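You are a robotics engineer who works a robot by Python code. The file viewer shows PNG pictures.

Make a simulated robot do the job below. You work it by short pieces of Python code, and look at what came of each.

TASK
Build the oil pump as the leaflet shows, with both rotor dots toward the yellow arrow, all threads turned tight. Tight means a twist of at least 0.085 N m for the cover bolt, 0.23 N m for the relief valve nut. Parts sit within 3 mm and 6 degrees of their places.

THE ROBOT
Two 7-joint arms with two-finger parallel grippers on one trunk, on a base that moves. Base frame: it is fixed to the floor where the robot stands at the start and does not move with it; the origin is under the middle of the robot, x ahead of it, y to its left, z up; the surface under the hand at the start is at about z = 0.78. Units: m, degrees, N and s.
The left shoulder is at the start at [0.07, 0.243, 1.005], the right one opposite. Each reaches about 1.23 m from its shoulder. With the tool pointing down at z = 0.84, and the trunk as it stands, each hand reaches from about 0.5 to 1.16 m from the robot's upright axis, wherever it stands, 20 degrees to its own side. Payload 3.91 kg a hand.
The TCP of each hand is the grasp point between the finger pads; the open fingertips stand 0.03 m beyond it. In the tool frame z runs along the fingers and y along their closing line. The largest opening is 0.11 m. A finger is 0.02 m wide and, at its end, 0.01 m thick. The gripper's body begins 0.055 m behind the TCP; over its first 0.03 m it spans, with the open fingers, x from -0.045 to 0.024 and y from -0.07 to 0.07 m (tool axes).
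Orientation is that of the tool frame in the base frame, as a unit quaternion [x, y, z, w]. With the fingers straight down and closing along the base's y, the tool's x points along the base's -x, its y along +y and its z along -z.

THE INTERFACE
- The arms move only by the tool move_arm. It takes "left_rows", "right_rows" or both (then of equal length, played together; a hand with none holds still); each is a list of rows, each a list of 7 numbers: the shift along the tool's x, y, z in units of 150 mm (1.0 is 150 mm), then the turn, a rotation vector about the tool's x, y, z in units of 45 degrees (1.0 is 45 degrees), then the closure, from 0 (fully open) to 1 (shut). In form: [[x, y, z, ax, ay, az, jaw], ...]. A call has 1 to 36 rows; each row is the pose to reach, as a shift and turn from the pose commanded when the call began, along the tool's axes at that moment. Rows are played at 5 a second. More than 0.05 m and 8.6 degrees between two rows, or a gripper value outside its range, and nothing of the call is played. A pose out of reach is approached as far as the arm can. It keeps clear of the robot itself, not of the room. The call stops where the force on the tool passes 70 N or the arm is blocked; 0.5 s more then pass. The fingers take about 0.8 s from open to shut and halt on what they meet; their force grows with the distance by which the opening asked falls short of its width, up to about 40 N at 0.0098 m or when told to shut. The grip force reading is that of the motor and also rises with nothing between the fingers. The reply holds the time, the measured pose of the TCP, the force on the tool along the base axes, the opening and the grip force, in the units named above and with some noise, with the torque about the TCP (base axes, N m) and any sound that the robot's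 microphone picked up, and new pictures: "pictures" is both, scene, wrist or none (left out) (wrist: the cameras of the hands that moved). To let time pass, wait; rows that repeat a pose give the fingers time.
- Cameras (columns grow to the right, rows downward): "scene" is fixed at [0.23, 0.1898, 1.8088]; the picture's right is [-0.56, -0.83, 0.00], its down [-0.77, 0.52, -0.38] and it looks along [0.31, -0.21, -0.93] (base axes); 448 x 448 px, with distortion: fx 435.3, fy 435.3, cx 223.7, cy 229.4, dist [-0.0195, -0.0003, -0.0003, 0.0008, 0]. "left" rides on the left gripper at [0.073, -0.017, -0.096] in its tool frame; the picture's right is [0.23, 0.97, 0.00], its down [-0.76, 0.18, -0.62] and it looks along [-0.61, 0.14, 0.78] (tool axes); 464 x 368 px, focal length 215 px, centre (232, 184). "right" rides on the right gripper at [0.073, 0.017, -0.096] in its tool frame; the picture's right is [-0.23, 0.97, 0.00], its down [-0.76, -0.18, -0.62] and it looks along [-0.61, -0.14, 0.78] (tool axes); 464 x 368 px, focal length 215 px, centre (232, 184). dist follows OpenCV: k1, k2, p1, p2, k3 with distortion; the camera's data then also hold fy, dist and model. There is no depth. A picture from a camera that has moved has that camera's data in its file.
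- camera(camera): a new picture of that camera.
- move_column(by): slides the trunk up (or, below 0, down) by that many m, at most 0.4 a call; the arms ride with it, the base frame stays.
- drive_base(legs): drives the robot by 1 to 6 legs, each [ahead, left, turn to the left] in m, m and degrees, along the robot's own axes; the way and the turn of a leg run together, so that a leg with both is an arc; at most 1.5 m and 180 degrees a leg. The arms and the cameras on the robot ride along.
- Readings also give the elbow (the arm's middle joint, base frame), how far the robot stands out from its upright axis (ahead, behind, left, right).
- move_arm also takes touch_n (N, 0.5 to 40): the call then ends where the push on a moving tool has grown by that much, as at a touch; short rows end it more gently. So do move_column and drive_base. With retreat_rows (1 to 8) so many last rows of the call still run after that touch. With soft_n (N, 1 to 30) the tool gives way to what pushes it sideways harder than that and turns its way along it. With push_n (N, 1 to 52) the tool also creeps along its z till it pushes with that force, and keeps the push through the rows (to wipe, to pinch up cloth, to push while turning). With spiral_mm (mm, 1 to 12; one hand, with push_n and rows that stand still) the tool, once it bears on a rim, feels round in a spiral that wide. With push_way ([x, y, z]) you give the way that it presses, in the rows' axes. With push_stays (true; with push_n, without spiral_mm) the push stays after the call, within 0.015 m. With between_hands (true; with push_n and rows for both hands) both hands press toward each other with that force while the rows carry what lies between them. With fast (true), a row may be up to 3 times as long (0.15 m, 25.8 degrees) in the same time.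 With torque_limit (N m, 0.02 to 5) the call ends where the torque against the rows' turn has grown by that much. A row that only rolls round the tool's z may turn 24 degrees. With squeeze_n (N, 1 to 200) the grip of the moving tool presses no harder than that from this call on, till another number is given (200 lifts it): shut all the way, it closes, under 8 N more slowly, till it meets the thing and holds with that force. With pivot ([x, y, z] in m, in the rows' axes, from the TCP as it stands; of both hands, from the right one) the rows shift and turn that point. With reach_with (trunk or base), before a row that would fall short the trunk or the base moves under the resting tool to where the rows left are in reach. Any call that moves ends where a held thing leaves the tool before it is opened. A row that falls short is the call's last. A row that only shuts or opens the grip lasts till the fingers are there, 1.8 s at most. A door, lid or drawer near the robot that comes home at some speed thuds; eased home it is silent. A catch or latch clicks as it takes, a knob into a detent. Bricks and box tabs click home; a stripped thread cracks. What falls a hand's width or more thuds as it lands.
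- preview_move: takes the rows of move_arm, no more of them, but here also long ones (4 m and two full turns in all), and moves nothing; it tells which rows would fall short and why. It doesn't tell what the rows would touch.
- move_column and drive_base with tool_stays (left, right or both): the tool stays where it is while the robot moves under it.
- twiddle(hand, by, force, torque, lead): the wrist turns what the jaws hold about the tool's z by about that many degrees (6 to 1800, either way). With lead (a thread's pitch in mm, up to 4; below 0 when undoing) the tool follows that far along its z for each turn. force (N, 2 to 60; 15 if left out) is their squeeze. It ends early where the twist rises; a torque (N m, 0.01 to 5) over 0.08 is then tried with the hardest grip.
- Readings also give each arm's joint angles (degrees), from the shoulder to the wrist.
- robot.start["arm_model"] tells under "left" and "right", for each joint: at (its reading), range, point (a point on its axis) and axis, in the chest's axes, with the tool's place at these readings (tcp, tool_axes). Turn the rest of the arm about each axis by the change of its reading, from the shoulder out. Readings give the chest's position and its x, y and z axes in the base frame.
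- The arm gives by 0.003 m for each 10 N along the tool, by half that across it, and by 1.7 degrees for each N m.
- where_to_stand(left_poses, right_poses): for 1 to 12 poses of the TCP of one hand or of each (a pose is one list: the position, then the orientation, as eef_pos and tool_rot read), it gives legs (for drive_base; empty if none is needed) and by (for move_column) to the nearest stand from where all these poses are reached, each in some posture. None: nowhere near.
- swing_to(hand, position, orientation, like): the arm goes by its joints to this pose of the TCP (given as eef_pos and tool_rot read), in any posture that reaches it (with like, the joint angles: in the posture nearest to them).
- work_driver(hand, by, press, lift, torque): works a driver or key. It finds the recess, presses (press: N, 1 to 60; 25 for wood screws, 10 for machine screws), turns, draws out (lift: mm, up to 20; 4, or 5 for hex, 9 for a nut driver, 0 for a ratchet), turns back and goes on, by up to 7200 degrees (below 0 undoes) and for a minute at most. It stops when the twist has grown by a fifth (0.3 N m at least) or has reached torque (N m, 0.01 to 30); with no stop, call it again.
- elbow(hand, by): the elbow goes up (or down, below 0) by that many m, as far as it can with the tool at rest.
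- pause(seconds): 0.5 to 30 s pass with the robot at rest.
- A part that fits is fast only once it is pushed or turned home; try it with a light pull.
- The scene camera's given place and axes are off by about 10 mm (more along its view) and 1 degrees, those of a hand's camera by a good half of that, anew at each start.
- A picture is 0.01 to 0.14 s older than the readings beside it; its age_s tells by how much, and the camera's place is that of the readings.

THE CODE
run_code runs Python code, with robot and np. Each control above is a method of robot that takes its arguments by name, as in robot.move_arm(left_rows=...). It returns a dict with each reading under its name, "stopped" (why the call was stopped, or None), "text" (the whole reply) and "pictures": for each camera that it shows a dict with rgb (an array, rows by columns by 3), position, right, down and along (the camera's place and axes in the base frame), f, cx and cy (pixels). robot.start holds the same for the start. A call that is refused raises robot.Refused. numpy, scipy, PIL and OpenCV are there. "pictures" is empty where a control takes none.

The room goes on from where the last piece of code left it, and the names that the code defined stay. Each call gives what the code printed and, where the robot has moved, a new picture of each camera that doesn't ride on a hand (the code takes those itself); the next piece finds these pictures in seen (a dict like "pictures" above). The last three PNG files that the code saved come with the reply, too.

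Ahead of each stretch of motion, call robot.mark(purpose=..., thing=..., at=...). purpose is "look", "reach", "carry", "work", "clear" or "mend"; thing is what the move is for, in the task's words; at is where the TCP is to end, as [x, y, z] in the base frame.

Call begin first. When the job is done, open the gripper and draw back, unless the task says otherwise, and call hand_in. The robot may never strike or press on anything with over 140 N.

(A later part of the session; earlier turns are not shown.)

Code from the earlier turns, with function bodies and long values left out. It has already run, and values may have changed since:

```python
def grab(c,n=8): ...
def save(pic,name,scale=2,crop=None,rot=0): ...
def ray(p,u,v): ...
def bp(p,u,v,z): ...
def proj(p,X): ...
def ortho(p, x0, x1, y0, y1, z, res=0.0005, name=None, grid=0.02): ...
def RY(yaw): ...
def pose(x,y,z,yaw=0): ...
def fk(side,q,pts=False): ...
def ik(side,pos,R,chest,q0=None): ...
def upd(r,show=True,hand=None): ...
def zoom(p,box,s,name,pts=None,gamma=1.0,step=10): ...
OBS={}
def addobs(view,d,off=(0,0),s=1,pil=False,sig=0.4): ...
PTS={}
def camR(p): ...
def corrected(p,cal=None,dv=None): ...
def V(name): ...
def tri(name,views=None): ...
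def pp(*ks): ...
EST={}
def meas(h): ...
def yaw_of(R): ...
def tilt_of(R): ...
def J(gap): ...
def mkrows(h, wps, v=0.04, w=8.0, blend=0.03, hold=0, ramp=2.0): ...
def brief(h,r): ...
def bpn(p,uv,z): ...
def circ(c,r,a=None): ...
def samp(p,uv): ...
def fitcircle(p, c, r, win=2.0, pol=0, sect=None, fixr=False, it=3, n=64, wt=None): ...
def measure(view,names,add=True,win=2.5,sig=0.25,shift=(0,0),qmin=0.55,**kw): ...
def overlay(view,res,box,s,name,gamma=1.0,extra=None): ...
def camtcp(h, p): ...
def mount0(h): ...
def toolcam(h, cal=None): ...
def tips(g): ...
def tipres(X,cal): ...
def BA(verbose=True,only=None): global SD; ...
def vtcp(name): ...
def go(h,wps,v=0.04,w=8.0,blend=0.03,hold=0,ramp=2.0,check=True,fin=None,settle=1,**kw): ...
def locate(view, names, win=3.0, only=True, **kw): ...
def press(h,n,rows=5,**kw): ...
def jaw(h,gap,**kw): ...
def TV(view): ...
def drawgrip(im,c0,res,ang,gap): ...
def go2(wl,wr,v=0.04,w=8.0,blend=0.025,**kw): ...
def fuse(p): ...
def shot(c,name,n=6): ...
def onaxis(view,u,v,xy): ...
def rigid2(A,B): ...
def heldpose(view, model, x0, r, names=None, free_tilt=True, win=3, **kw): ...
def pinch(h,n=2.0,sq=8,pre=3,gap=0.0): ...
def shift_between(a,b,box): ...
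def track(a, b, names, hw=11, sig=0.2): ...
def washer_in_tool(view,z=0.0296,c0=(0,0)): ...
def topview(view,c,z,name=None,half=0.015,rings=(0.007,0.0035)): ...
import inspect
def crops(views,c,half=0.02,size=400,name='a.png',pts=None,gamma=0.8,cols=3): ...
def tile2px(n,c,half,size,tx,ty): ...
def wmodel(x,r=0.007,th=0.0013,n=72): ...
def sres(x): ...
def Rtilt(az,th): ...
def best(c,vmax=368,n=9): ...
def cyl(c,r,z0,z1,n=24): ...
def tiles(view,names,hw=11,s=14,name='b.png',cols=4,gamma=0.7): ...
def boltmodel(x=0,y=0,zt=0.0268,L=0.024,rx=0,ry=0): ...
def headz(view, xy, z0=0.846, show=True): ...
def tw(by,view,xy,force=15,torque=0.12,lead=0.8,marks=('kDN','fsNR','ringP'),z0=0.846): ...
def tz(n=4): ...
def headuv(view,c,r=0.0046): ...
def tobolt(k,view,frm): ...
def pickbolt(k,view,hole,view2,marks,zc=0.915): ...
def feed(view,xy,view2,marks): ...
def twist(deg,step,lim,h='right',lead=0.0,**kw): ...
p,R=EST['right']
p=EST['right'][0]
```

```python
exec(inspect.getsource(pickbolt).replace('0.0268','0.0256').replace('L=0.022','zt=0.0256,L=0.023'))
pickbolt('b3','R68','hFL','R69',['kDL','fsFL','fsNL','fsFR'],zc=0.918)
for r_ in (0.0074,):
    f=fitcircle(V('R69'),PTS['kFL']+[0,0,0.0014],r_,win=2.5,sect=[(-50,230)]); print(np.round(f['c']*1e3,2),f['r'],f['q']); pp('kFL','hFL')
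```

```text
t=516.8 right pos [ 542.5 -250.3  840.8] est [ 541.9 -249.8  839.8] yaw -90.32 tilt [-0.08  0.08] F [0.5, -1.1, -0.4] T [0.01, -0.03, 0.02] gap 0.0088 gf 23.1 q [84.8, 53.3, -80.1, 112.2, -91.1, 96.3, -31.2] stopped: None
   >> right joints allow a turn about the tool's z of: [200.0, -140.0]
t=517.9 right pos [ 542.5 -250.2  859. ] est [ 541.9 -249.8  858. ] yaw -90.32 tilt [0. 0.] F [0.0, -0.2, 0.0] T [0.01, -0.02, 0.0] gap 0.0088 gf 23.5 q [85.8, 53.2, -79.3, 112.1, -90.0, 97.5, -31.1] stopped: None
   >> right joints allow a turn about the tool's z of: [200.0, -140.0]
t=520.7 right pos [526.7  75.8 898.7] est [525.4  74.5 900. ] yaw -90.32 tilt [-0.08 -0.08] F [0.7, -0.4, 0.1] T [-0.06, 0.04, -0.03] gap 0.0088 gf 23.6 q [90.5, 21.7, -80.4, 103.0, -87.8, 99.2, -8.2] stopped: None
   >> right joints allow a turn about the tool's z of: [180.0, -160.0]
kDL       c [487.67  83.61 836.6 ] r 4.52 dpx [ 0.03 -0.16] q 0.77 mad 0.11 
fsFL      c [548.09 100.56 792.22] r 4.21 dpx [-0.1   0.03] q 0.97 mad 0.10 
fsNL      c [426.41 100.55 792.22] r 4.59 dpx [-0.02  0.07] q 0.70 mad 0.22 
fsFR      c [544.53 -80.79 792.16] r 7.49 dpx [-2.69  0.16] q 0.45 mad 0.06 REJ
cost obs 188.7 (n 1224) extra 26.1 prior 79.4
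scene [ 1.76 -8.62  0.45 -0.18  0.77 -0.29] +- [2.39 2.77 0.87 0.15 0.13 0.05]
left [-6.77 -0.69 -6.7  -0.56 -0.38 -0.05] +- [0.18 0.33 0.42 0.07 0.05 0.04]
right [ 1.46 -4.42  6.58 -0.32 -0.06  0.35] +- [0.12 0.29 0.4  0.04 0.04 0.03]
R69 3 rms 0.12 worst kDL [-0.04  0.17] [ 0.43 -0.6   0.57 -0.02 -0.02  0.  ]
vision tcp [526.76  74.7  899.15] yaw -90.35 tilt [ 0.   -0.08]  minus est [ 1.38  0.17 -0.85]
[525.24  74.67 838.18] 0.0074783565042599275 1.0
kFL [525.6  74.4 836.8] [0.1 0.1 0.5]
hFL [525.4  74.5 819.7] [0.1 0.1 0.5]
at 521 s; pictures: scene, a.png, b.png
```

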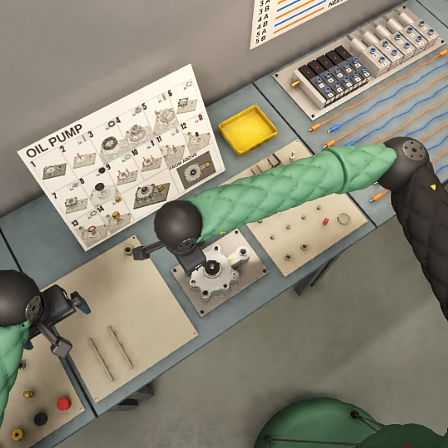

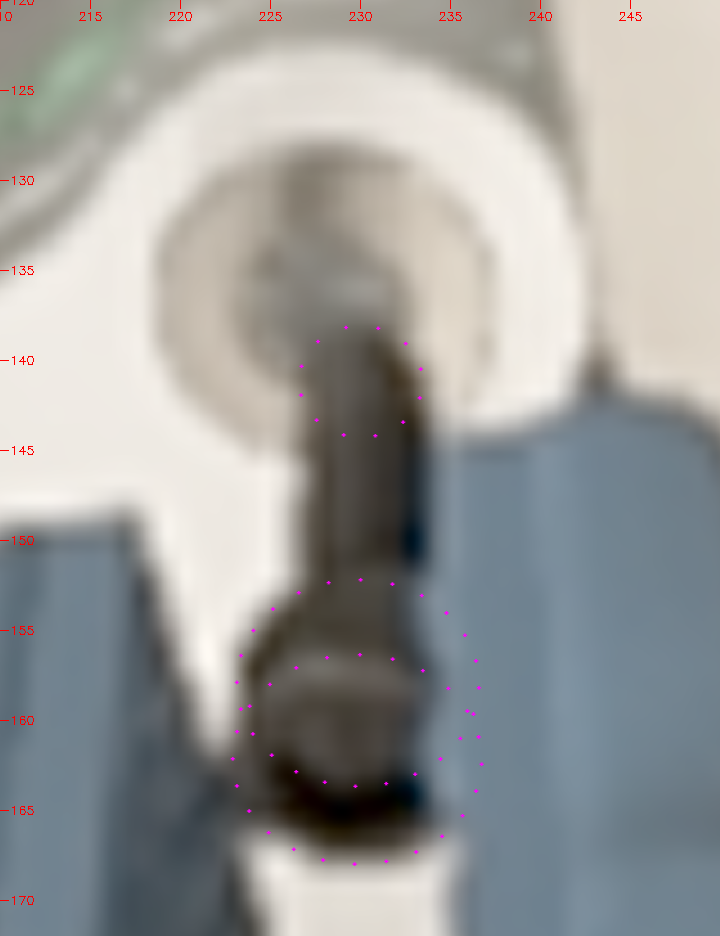

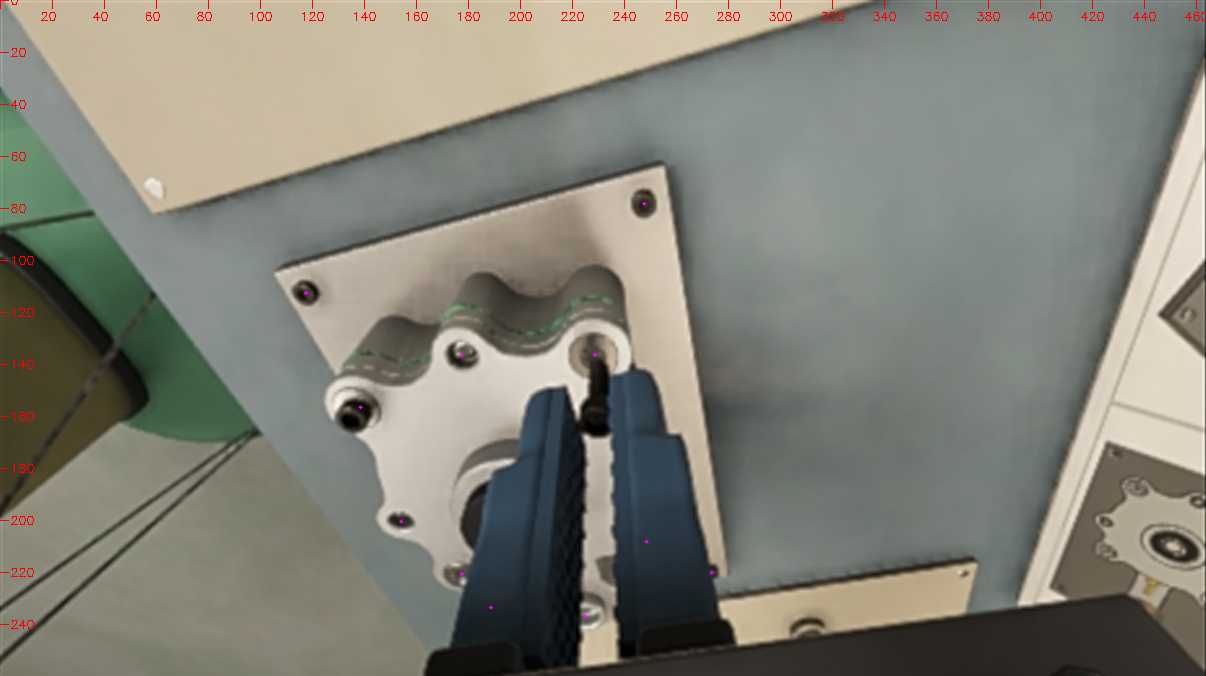

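```python
feed('R69',(0.5254,0.0745),'R70',['kDL','fsFL','fsNL'])
X=headz('R70',PTS['hFL'][:2],0.848)
assert 846.5<X[2]<849.5
robot.mark(purpose='work',thing='cover bolt',at=[0.5254,0.0745,0.870])
r=tw(720,'R71',PTS['hFL'][:2],lead=1.0,torque=0.13,marks=('kDL','fsFL','fsNL'),z0=0.846)
```

```text
t=523.0 right pos [525.4  74.8 875.5] est [525.4  74.8 875.5] yaw -89.84 tilt [-0.16 -0.16] F [-0.9, 0.1, -1.2] T [0.03, 0.01, 0.0] gap 0.0088 gf 23.0 q [88.8, 22.0, -81.8, 103.7, -89.7, 97.7, -8.6] stopped: stopped in row 9 (right hand): the force on the tool changed by as much as was asked; the commanded pose now lies on the row's line, as far along as the tool got
   >> right joints allow a turn about the tool's z of: [180.0, -160.0]
   >> stopped in row 9 (right hand): the force on the tool changed by as much as was asked; the commanded pose now lies on the row's line, as far along as the tool got
kDL       c [487.55  83.53 836.61] r 4.57 dpx [-0.07 -0.04] q 0.59 mad 0.18 
fsFL      c [548.19 100.52 792.23] r 4.29 dpx [0.04 0.04] q 0.81 mad 0.20 
fsNL      c [426.2  100.46 792.23] r 4.78 dpx [-0.17  0.22] q 0.59 mad 0.27 
cost obs 189.0 (n 1230) extra 26.2 prior 79.6
scene [ 1.8  -8.61  0.46 -0.18  0.77 -0.29] +- [2.39 2.77 0.87 0.15 0.13 0.05]
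left [-6.78 -0.69 -6.71 -0.56 -0.38 -0.05] +- [0.18 0.33 0.42 0.07 0.05 0.04]
right [ 1.46 -4.42  6.57 -0.32 -0.05  0.35] +- [0.12 0.29 0.4  0.04 0.04 0.03]
R70 3 rms 0.11 worst fsNL [ 0.06 -0.14] [ 0.39  0.02 -0.26  0.01 -0.02 -0.  ]
vision tcp [525.32  74.83 874.23] yaw -89.82 tilt [-0.08 -0.12]  minus est [-0.08  0.03 -1.27]
R70 head top [525.23  74.58 848.54] q 0.81 uv [229.81 162.49]
t=567.5 right pos [525.6  75.1 873.5] est [525.6  75.1 873.5] yaw -90.65 tilt [-0.24 -0.08] F [-0.3, 1.0, -0.5] T [0.01, 0.04, 0.01] gap 0.0167 gf 0.0 q [86.5, 21.7, -79.2, 103.7, -91.1, 99.8, -7.9] stopped: None
   >> fingers rolled: 720.0
   >> strokes: 6
kDL       c [487.63  83.56 836.58] r 4.50 dpx [ 0.01 -0.08] q 0.67 mad 0.15 
fsFL      c [548.23 100.4  792.22] r 4.31 dpx [0.11 0.21] q 0.78 mad 0.10 
fsNL      c [426.4  100.79 792.22] r 4.78 dpx [-0.18 -0.18] q 0.61 mad 0.26 
cost obs 189.9 (n 1236) extra 26.2 prior 80.1
scene [ 1.79 -8.61  0.45 -0.18  0.77 -0.29] +- [2.39 2.77 0.87 0.15 0.13 0.05]
left [-6.78 -0.69 -6.7  -0.56 -0.37 -0.05] +- [0.18 0.33 0.42 0.07 0.05 0.04]
right [ 1.45 -4.42  6.58 -0.32 -0.05  0.35] +- [0.12 0.29 0.4  0.04 0.04 0.03]
R71 3 rms 0.20 worst fsFL [-0.1  -0.22] [-0.18 -0.44 -0.08 -0.01  0.01  0.05]
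vision tcp [524.93  74.25 873.28] yaw -90.60 tilt [-0.2  -0.06]  minus est [-0.67 -0.85 -0.22]
R71 head top [525.21  74.59 846.78] q 1.00 uv [230.24 160.91]
at 568 s; pictures: scene, a.png
```

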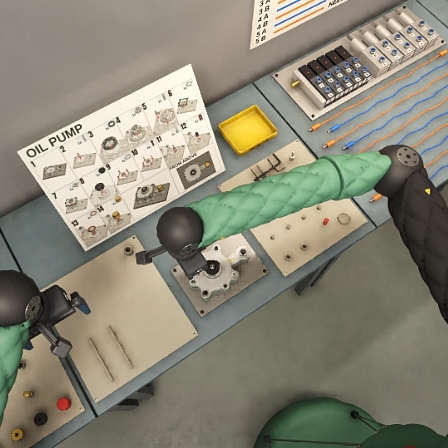

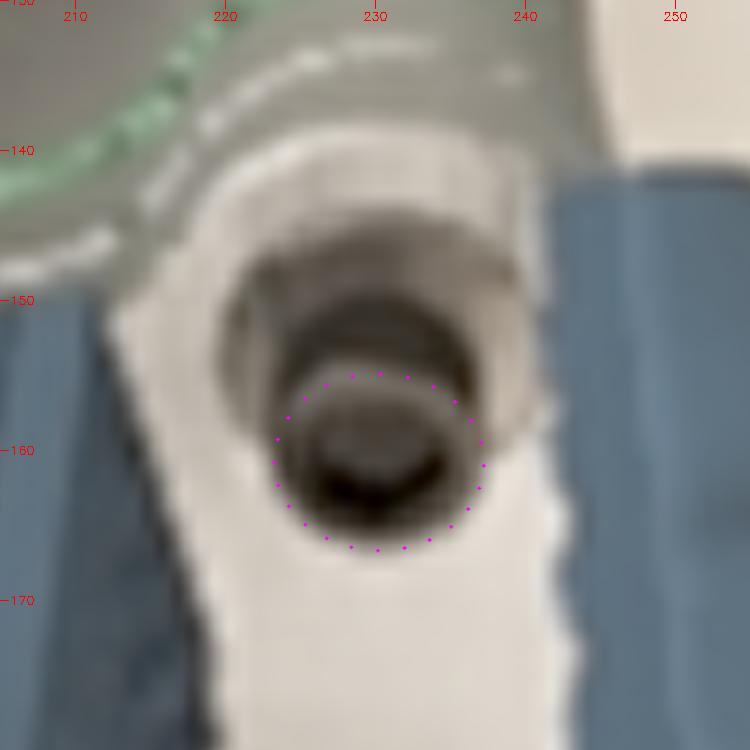

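```python
EST['right']=vtcp('R71')
go('right',[((0.5253,0.0746,0.8706),-90,None)],v=0.004,ramp=0)
r=tw(1440,'R72',PTS['hFL'][:2],force=20,lead=0.3,torque=0.13,marks=('kDL','fsFL','fsNL'),z0=0.844)
```

```text
t=568.0 right pos [524.7  75.8 871.1] est [525.3  74.6 870.6] yaw -90.00 tilt [-0.08  0.41] F [0.5, -0.8, 0.6] T [0.01, -0.03, 0.0] gap 0.0167 gf 0.1 q [86.3, 21.8, -79.3, 103.7, -91.5, 99.4, -8.5] stopped: None
   >> right joints allow a turn about the tool's z of: [180.0, -160.0]
t=626.2 right pos [524.8  74.1 869.4] est [524.8  74.1 869.4] yaw -99.40 tilt [-0.76 -0.34] F [-0.5, 0.9, 0.7] T [0.01, 0.03, 0.0] gap 0.0155 gf 0.1 q [85.4, 21.5, -78.3, 103.5, -91.7, 101.0, 0.7] stopped: the twist at the wrist rose to the torque asked for
   >> fingers rolled: 752.0
   >> strokes: 8
   >> stopped: the twist at the wrist rose to the torque asked for
kDL       c [487.53  83.62 836.59] r 4.57 dpx [-0.16 -0.1 ] q 0.62 mad 0.27 
fsFL      c [548.2  100.6  792.22] r 4.24 dpx [ 0.01 -0.07] q 0.91 mad 0.18 
fsNL      c [426.42 100.33 792.23] r 4.97 dpx [0.2  0.28] q 0.58 mad 0.25 
cost obs 191.0 (n 1242) extra 26.3 prior 80.3
scene [ 1.79 -8.6   0.45 -0.18  0.77 -0.29] +- [2.39 2.77 0.87 0.15 0.13 0.05]
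left [-6.78 -0.69 -6.7  -0.56 -0.38 -0.05] +- [0.18 0.33 0.42 0.07 0.05 0.04]
right [ 1.46 -4.42  6.58 -0.32 -0.06  0.35] +- [0.12 0.29 0.4  0.04 0.04 0.03]
R72 3 rms 0.22 worst fsNL [-0.18 -0.26] [ 0.26 -0.07  0.17  0.01 -0.   -0.03]
vision tcp [525.3   73.93 869.17] yaw -99.41 tilt [-0.77 -0.38]  minus est [ 0.5  -0.17 -0.23]
R72 head top [525.27  74.6  844.55] q 1.00 uv [229.72 161.95]
at 626 s; pictures: scene, a.png
```

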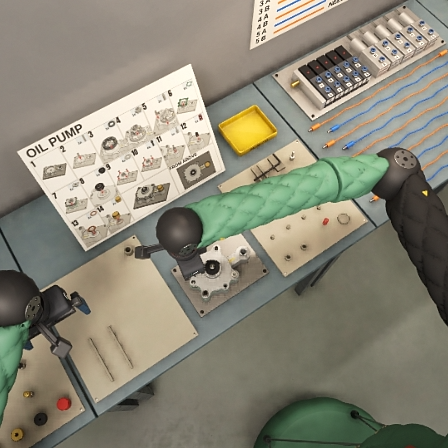

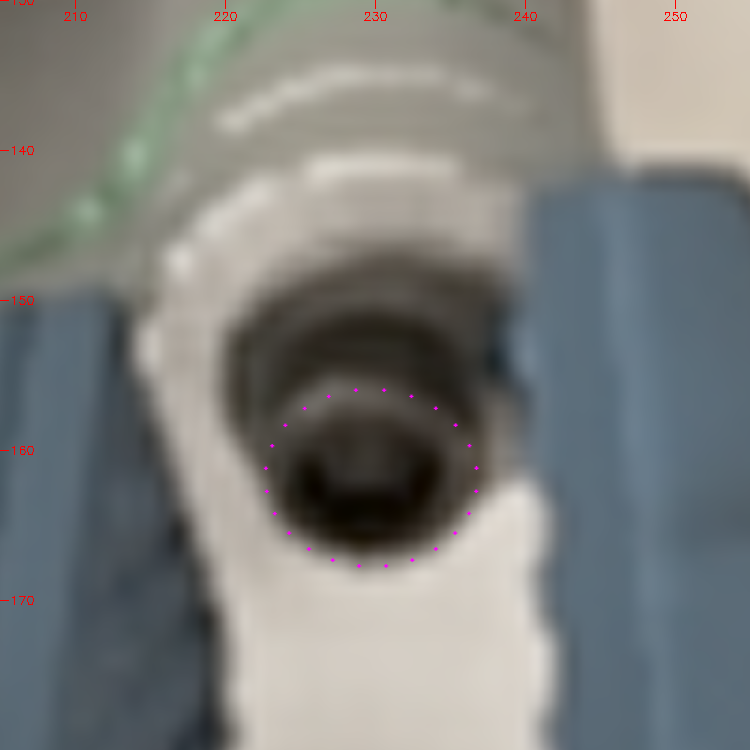

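```python
EST['right']=vtcp('R72'); p,R=EST['right']
robot.mark(purpose='clear',thing='cover bolt',at=[float(p[0]),float(p[1]),0.905])
tobolt('b4','R73',[((p[0],p[1],0.908),-97,0.018),((0.535,-0.08,0.905),-90,0.022)])
```

```text
t=629.8 right pos [ 542.1 -300.2  848.5] est [ 542.  -300.2  850. ] yaw -89.92 tilt [-0.16 -0.32] F [1.1, -1.0, -0.3] T [0.02, 0.01, 0.0] gap 0.0228 gf 0.1 q [81.7, 57.1, -75.8, 111.8, -91.9, 98.2, -36.2] stopped: None
   >> right joints allow a turn about the tool's z of: [200.0, -130.0]
ringP none
cost obs 191.0 (n 1244) extra 26.3 prior 80.3
scene [ 1.78 -8.57  0.45 -0.17  0.77 -0.29] +- [2.38 2.77 0.86 0.15 0.12 0.05]
left [-6.78 -0.69 -6.7  -0.56 -0.37 -0.05] +- [0.18 0.33 0.42 0.07 0.05 0.04]
right [ 1.46 -4.42  6.58 -0.32 -0.05  0.35] +- [0.12 0.29 0.39 0.04 0.04 0.03]
R73 1 rms 0.04 worst b4 [-0.04 -0.  ] [-0.17  0.05 -0.    0.    0.   -0.  ]
vision tcp [ 542.21 -300.29  848.57] yaw -89.96 tilt [-0.09 -0.21]  minus est [ 0.25 -0.09 -1.43]
at 630 s; pictures: scene, b.png, a.png
```

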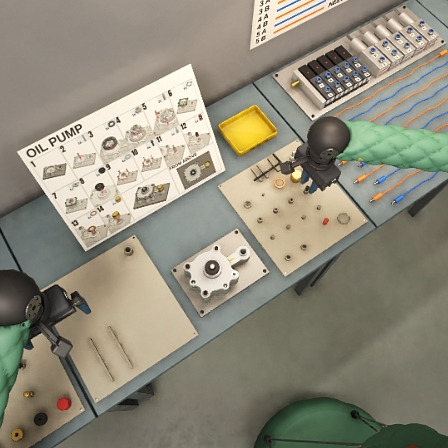

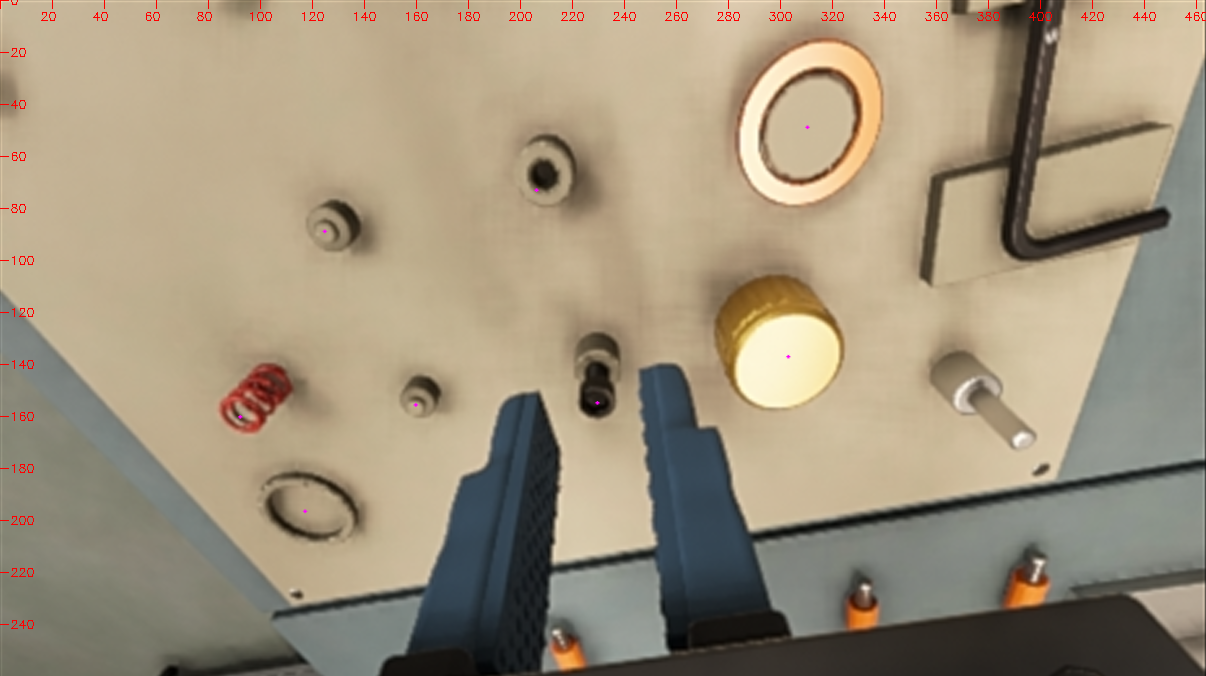

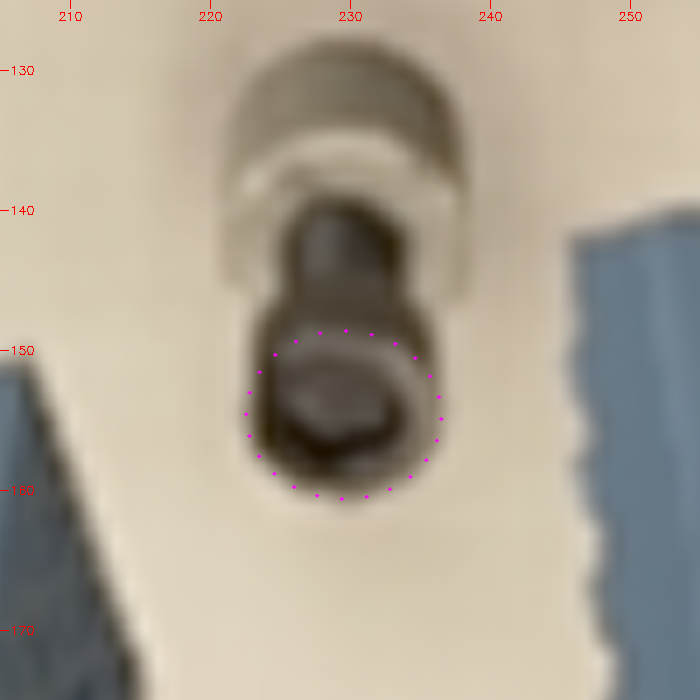

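```python
pickbolt('b4','R73','hNR','R74',['kDL','kDN','fsNL','fsNR','hValve','fsFR'],zc=0.915)
f=fitcircle(V('R74'),PTS['kNR']+[0,0,0.0014],0.0074,win=2.5,sect=[(-50,230)]); print(np.round(f['c']*1e3,2),f['r'],f['q']); pp('kNR','hNR')
```

```text
t=631.9 right pos [ 542.9 -300.   839.1] est [ 542.  -300.2  839.7] yaw -89.84 tilt [-0.08  0.24] F [0.0, -0.2, 0.5] T [-0.02, -0.05, 0.02] gap 0.0091 gf 18.4 q [81.1, 57.2, -75.9, 111.9, -92.3, 97.5, -36.2] stopped: None
   >> right joints allow a turn about the tool's z of: [210.0, -130.0]
t=633.2 right pos [ 541.7 -298.7  858.5] est [ 542.  -300.2  858. ] yaw -89.84 tilt [-0.08  0.24] F [-0.1, -0.3, 0.5] T [0.0, -0.03, 0.05] gap 0.0091 gf 17.9 q [83.5, 57.2, -76.5, 111.7, -90.5, 98.3, -36.1] stopped: None
   >> right joints allow a turn about the tool's z of: [200.0, -130.0]
t=636.9 right pos [449.9  -5.4 902.9] est [449.4  -5.3 900. ] yaw -89.84 tilt [-0.08  0.08] F [-0.4, -0.2, -0.7] T [-0.01, -0.02, 0.0] gap 0.0091 gf 17.9 q [91.2, 31.9, -80.8, 117.6, -84.9, 98.0, -4.0] stopped: None
   >> right joints allow a turn about the tool's z of: [180.0, -160.0]
kDL none
kDN       c [439.64  26.5  836.76] r 4.66 dpx [0.11 0.08] q 0.97 mad 0.10 
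fsNL none
fsNR      c [425.24 -80.67 792.11] r 5.04 dpx [-0.83  0.06] q 0.81 mad 0.10 
hValve    c [487.2  -57.8  826.99] r 7.01 dpx [-0.19  0.35] q 0.84 mad 0.11 
fsFR      c [548.49 -80.77 792.18] r 4.74 dpx [ 0.37 -0.5 ] q 0.73 mad 0.09 
cost obs 196.5 (n 1252) extra 26.4 prior 82.8
scene [ 1.87 -8.54  0.38 -0.17  0.77 -0.29] +- [2.38 2.77 0.86 0.15 0.12 0.05]
left [-6.79 -0.71 -6.76 -0.57 -0.37 -0.06] +- [0.18 0.33 0.42 0.07 0.05 0.04]
right [ 1.45 -4.43  6.54 -0.32 -0.05  0.35] +- [0.12 0.29 0.39 0.04 0.04 0.03]
R74 4 rms 0.56 worst fsNR [ 0.83 -0.06] [ 0.76  0.77 -1.01  0.03 -0.03  0.  ]
vision tcp [449.7   -4.4  902.74] yaw -89.87 tilt [-0.05  0.16]  minus est [0.34 0.86 2.74]
[450.48  -5.46 838.14] 0.007418116293063617 0.9795918367346939
kNR [449.9  -5.7 836.7] [0.1 0.2 0.5]
hNR [449.3  -5.3 819.8] [0.1 0.1 0.5]
at 637 s; pictures: scene, a.png, b.png
```

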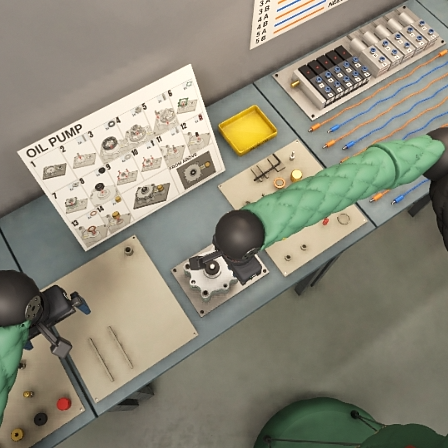

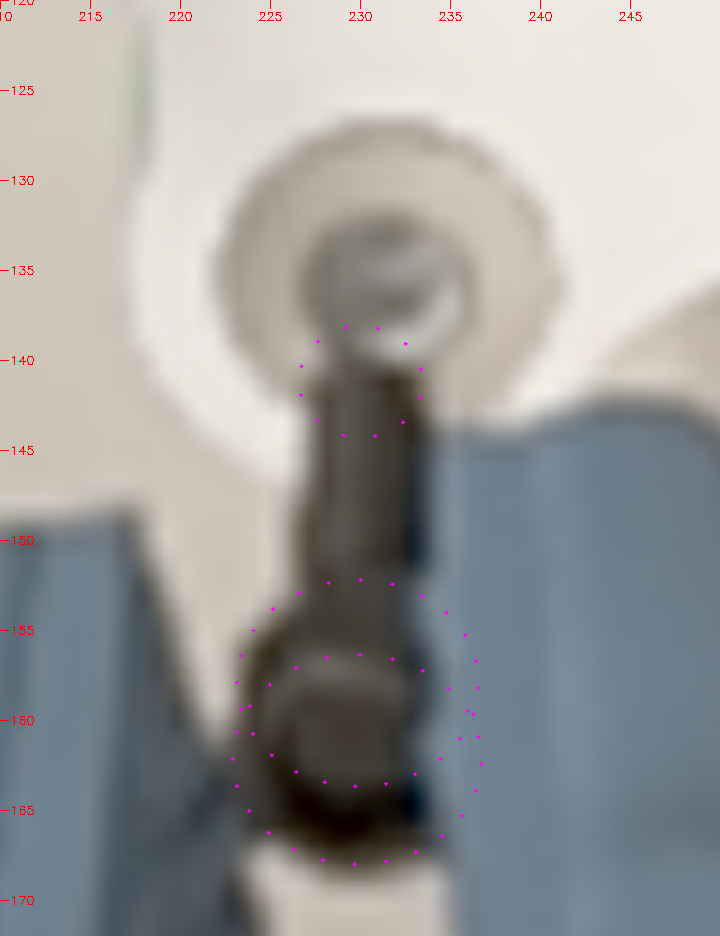

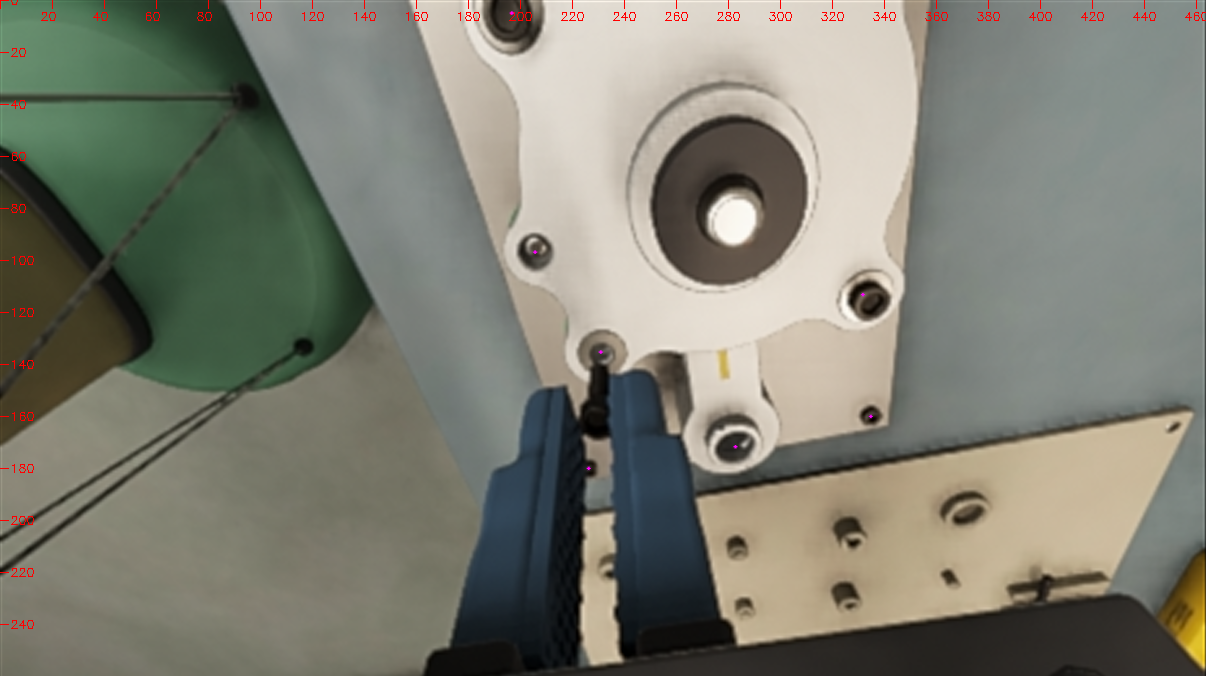

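```python
OBS.pop(('R74','fsNR'),None); locate('R74',['kDN','hValve','fsFR','ringP'],win=2)
feed('R74',(0.4495,-0.0050),'R75',['kDN','hValve','fsFR','ringP'])
X=headz('R75',PTS['hNR'][:2],0.848)
assert 846.5<X[2]<849.7
robot.mark(purpose='work',thing='cover bolt',at=[0.4494,-0.0053,0.870])
r=tw(720,'R76',PTS['hNR'][:2],lead=1.0,torque=0.13,marks=('kDN','hValve','fsFR','ringP'),z0=0.846)
```

```text
kDN       c [439.54  26.51 836.74] r 4.66 dpx [-0.02  0.1 ] q 0.97 mad 0.10 
hValve    c [487.01 -57.79 827.  ] r 7.01 dpx [-0.36  0.38] q 0.84 mad 0.11 
fsFR      c [548.22 -80.8  792.17] r 4.71 dpx [ 0.14 -0.44] q 0.72 mad 0.10 
ringP     c [ 596.89 -150.26  792.18] r 6.71 dpx [0.17 0.  ] q 0.92 mad 0.11 
cost obs 194.5 (n 1252) extra 26.4 prior 82.7
scene [ 1.93 -8.42  0.38 -0.17  0.76 -0.29] +- [2.38 2.77 0.86 0.15 0.12 0.05]
left [-6.79 -0.71 -6.76 -0.57 -0.37 -0.05] +- [0.18 0.33 0.42 0.07 0.05 0.04]
right [ 1.48 -4.44  6.54 -0.32 -0.06  0.35] +- [0.12 0.29 0.39 0.04 0.04 0.03]
R74 4 rms 0.36 worst hValve [ 0.36 -0.38] [ 0.75  0.74 -1.03  0.03 -0.   -0.04]
vision tcp [449.6   -4.41 902.72] yaw -89.91 tilt [-0.08  0.16]  minus est [0.24 0.85 2.72]
t=639.4 right pos [450.8  -5.5 874.7] est [450.8  -5.5 874.7] yaw -90.49 tilt [ 0.16 -0.16] F [-1.5, 0.3, 2.7] T [0.02, 0.04, 0.01] gap 0.0091 gf 17.9 q [89.5, 32.0, -82.2, 118.2, -87.6, 96.9, -3.5] stopped: stopped in row 10 (right hand): the force on the tool changed by as much as was asked; the commanded pose now lies on the row's line, as far along as the tool got
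   >> right joints allow a turn about the tool's z of: [170.0, -160.0]
   >> stopped in row 10 (right hand): the force on the tool changed by as much as was asked; the commanded pose now lies on the row's line, as far along as the tool got
kDN       c [439.61  26.58 836.73] r 4.66 dpx [ 0.05 -0.03] q 0.88 mad 0.19 
hValve    c [487.18 -57.67 827.11] r 7.07 dpx [-0.16  0.29] q 0.77 mad 0.18 
fsFR      c [548.19 -80.52 792.15] r 4.97 dpx [ 0.13 -0.66] q 0.62 mad 0.18 
ringP     c [ 596.68 -150.42  792.24] r 6.66 dpx [-0.03  0.12] q 1.00 mad 0.09 
cost obs 197.4 (n 1260) extra 26.4 prior 83.2
scene [ 1.96 -8.39  0.38 -0.16  0.76 -0.29] +- [2.38 2.77 0.86 0.15 0.12 0.05]
left [-6.81 -0.73 -6.76 -0.57 -0.36 -0.05] +- [0.18 0.33 0.42 0.07 0.05 0.04]
right [ 1.48 -4.44  6.54 -0.32 -0.06  0.35] +- [0.12 0.29 0.39 0.04 0.04 0.03]
R75 4 rms 0.38 worst fsFR [-0.13  0.66] [-0.39 -0.07 -0.43  0.01  0.02 -0.01]
vision tcp [449.26  -5.01 873.61] yaw -90.42 tilt [ 0.18 -0.14]  minus est [-1.54  0.49 -1.09]
R75 head top [449.31  -5.26 848.35] q 0.81 uv [229.85 162.85]
t=683.4 right pos [447.9  -4.7 872.3] est [447.9  -4.7 872.3] yaw -90.81 tilt [0.16 0.32] F [-0.5, 0.5, -0.4] T [0.01, 0.02, 0.02] gap 0.0169 gf 0.0 q [81.8, 30.8, -73.8, 118.4, -91.3, 103.3, -3.0] stopped: None
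   >> fingers rolled: 720.0
   >> strokes: 6
kDN       c [439.52  26.63 836.73] r 4.72 dpx [-0.08 -0.06] q 0.73 mad 0.21 
hValve    c [487.19 -57.54 827.19] r 7.21 dpx [-0.09  0.18] q 0.69 mad 0.18 
fsFR      c [548.1  -80.44 792.16] r 4.83 dpx [ 0.05 -0.72] q 0.55 mad 0.26 REJ
ringP     c [ 596.77 -149.96  792.22] r 6.63 dpx [ 0.11 -0.15] q 0.92 mad 0.09 
cost obs 198.2 (n 1266) extra 26.5 prior 84.6
scene [ 2.01 -8.3   0.36 -0.16  0.76 -0.28] +- [2.38 2.76 0.86 0.15 0.12 0.05]
left [-6.8  -0.73 -6.78 -0.57 -0.37 -0.05] +- [0.18 0.33 0.42 0.06 0.05 0.04]
right [ 1.5  -4.45  6.53 -0.32 -0.07  0.35] +- [0.11 0.29 0.39 0.04 0.04 0.03]
R76 3 rms 0.17 worst hValve [ 0.09 -0.19] [ 0.93 -0.48 -0.53 -0.01 -0.02 -0.02]
vision tcp [448.59  -4.75 871.96] yaw -90.80 tilt [0.27 0.4 ]  minus est [ 0.69 -0.05 -0.34]
R76 head top [449.18  -5.23 846.4 ] q 1.00 uv [230.79 163.03]
at 683 s; pictures: scene, a.png
```

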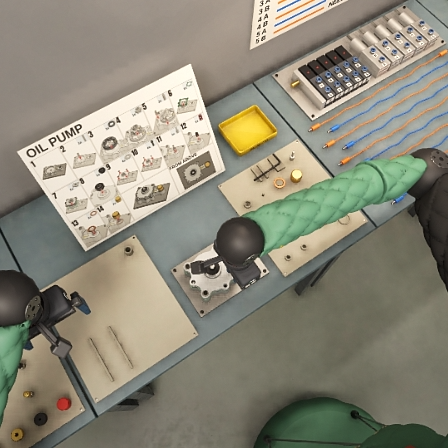

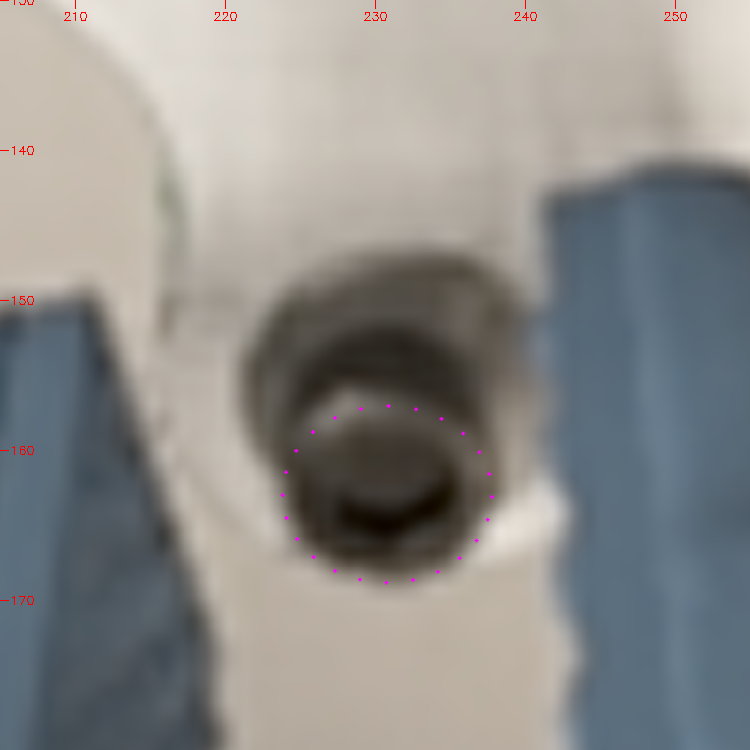

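```python
EST['right']=vtcp('R76')
go('right',[((0.4493,-0.0053,0.8709),-90,None)],v=0.004,ramp=0)
r=tw(1440,'R77',PTS['hNR'][:2],force=20,lead=0.2,torque=0.13,marks=('kDN','hValve','fsFR','ringP'),z0=0.844)
```

```text
t=684.1 right pos [449.   -5.9 871.1] est [449.3  -5.3 870.9] yaw -89.84 tilt [-0.08 -0.24] F [0.1, -0.3, 0.1] T [0.0, 0.02, -0.02] gap 0.0169 gf 0.1 q [83.1, 31.1, -75.2, 118.1, -90.4, 102.5, -4.1] stopped: None
   >> right joints allow a turn about the tool's z of: [170.0, -160.0]
t=743.0 right pos [449.6  -5.2 868.3] est [449.6  -5.2 868.3] yaw -39.26 tilt [-0.15 -0.43] F [-0.1, 0.5, 0.0] T [0.01, 0.0, -0.01] gap 0.0158 gf 0.0 q [80.6, 30.4, -72.7, 118.1, -91.8, 105.1, -54.6] stopped: the twist at the wrist rose to the torque asked for
   >> fingers rolled: 768.0
   >> strokes: 8
   >> stopped: the twist at the wrist rose to the torque asked for
kDN       c [439.47  26.62 836.71] r 4.54 dpx [-0.06 -0.11] q 0.78 mad 0.13 
hValve    c [487.46 -57.41 827.22] r 7.16 dpx [0.13 0.13] q 0.88 mad 0.09 
fsFR      c [550.93 -80.25 792.15] r 6.66 dpx [2.42 0.47] q 0.09 mad 0.13 REJ
ringP none
cost obs 198.7 (n 1270) extra 26.4 prior 84.9
scene [ 1.97 -8.31  0.37 -0.16  0.76 -0.29] +- [2.38 2.76 0.86 0.15 0.12 0.05]
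left [-6.8  -0.72 -6.78 -0.57 -0.37 -0.05] +- [0.18 0.33 0.42 0.06 0.05 0.04]
right [ 1.5  -4.44  6.54 -0.32 -0.07  0.35] +- [0.11 0.29 0.39 0.04 0.04 0.03]
R77 2 rms 0.15 worst hValve [-0.13 -0.12] [ 0.2  -0.48 -0.25  0.    0.01 -0.02]
vision tcp [449.75  -5.9  868.31] yaw -39.32 tilt [-0.12 -0.45]  minus est [ 0.15 -0.7   0.01]
R77 head top [449.34  -5.24 844.23] q 1.00 uv [230.15 162.46]
at 743 s; pictures: scene, a.png
```

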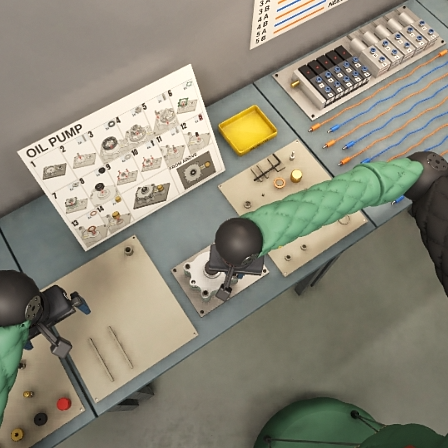

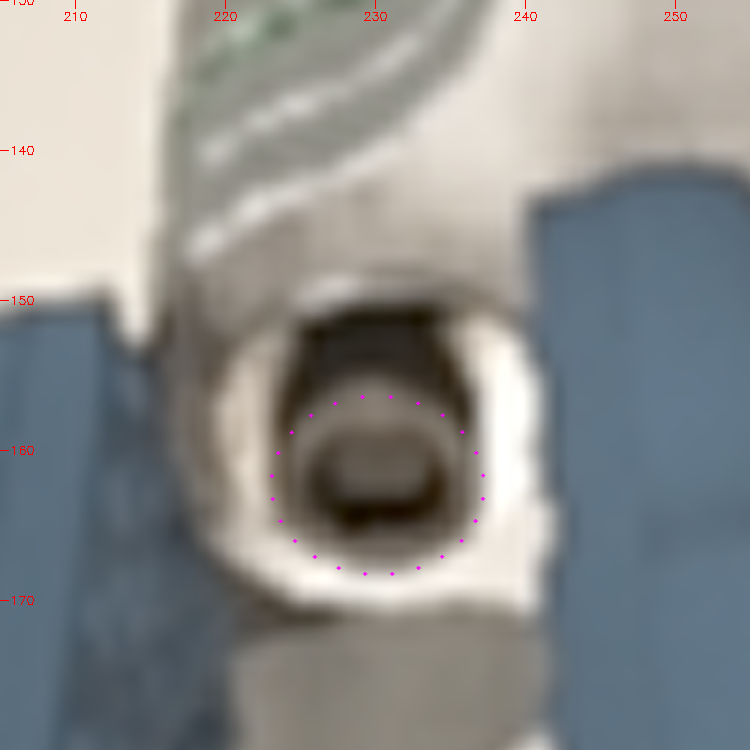

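```python
p,R=vtcp('R77'); EST['right']=(p,R)
go('right',[((0.4493,-0.0053,0.8704),-39.3,None)],v=0.004,ramp=0,fin=0.0,squeeze_n=200)
r=twist(12,0.6,0.12)
```

```text
t=744.1 right pos [451.4  -4.3 870.4] est [449.3  -5.3 870.4] yaw -39.26 tilt [-0.08 -0.22] F [-1.9, -3.1, 0.5] T [-0.03, 0.0, 0.08] gap 0.0083 gf 39.8 q [82.1, 30.7, -74.2, 118.1, -91.0, 103.6, -54.5] stopped: None
   >> right joints allow a turn about the tool's z of: [220.0, -110.0]
t=745.1 right pos [451.3  -4.3 870.4] est [451.3  -4.3 870.4] yaw -39.77 tilt [ 0.22 -0.08] F [-2.0, -1.3, 1.3] T [-0.05, 0.06, 0.02] gap 0.0083 gf 40.1 q [84.4, 31.2, -76.5, 118.2, -89.9, 101.6, -53.9] stopped: stopped in row 3 (right hand): the torque grew by the amount asked; the commanded pose is now the measured one
   >> right joints allow a turn about the tool's z of: [220.0, -110.0]
   >> stopped in row 3 (right hand): the torque grew by the amount asked; the commanded pose is now the measured one
turned 0.5
at 745 s; pictures: scene
```

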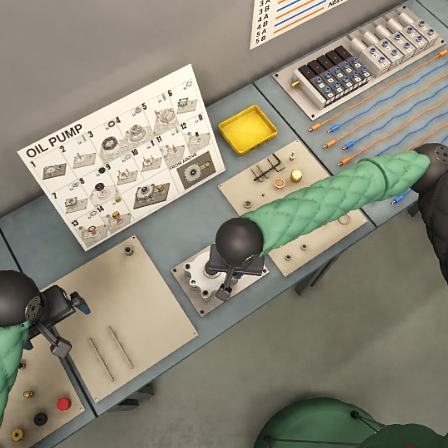

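```python
cp=PTS['piston']-[0,0,0.018]; vs=best(cp,245,9); crops(vs[:6],cp,0.028,460,name='a.png')
cs=PTS['spring']-[0,0,0.010]; vs2=best(cs,245,9); crops(vs2[:6],cs,0.02,460,name='b.png')
cv_=PTS['hValve']; vs3=best(cv_,245,12); crops(vs3[:6],cv_,0.022,460,name='c.png',gamma=0.55)
```

```text
(153, 'R73', [376.0, 153.0], [-82.0, 101.0, 132.0], True)
(185, 'R68', [365.0, 203.0], [-83.0, 152.0, 133.0], True)
(215, 'R59', [359.0, 239.0], [-84.0, 202.0, 133.0], True)
(331, 'R0', [223.0, 56.0], [-49.0, 25.0, 382.0], True)
(336, 'R19', [171.0, 239.0], [-247.0, 158.0, 209.0], True)
(442, 'R1', [246.0, 153.0], [-230.0, 24.0, 383.0], True)
(99, 'R26', [306.0, 82.0], [-33.0, -27.0, 107.0], True)
(99, 'R27', [307.0, 82.0], [-33.0, -27.0, 107.0], True)
(109, 'R25', [304.0, 72.0], [-31.0, -30.0, 121.0], True)
(115, 'R28', [298.0, 73.0], [-34.0, -29.0, 126.0], False)
(136, 'R21', [73.0, 162.0], [-50.0, 115.0, 115.0], True)
(138, 'R33', [172.0, 185.0], [57.0, 76.0, 107.0], False)
(148, 'R32', [179.0, 173.0], [56.0, 76.0, 120.0], True)
(152, 'R20', [91.0, 148.0], [-50.0, 115.0, 134.0], True)
(156, 'R34', [180.0, 164.0], [57.0, 76.0, 130.0], True)
(130, 'R43', [131.0, 113.0], [-33.0, 70.0, 128.0], True)
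(132, 'L21', [91.0, 128.0], [-75.0, 72.0, 124.0], False)
(136, 'R42', [138.0, 111.0], [-35.0, 69.0, 134.0], True)
(137, 'L16', [112.0, 119.0], [-74.0, 60.0, 132.0], True)
(146, 'L20', [105.0, 117.0], [-75.0, 72.0, 142.0], True)
(148, 'L26', [118.0, 119.0], [-75.0, 64.0, 143.0], True)
(148, 'L27', [118.0, 119.0], [-76.0, 64.0, 142.0], True)
(153, 'L7', [122.0, 117.0], [-75.0, 63.0, 149.0], True)
(153, 'L8', [122.0, 117.0], [-75.0, 63.0, 148.0], True)
(163, 'L25', [129.0, 109.0], [-76.0, 64.0, 162.0], True)
(167, 'R7', [127.0, 223.0], [-123.0, 91.0, 111.0], True)
(169, 'L12', [134.0, 198.0], [-75.0, 117.0, 124.0], True)
at 745 s; pictures: a.png, b.png, c.png
```

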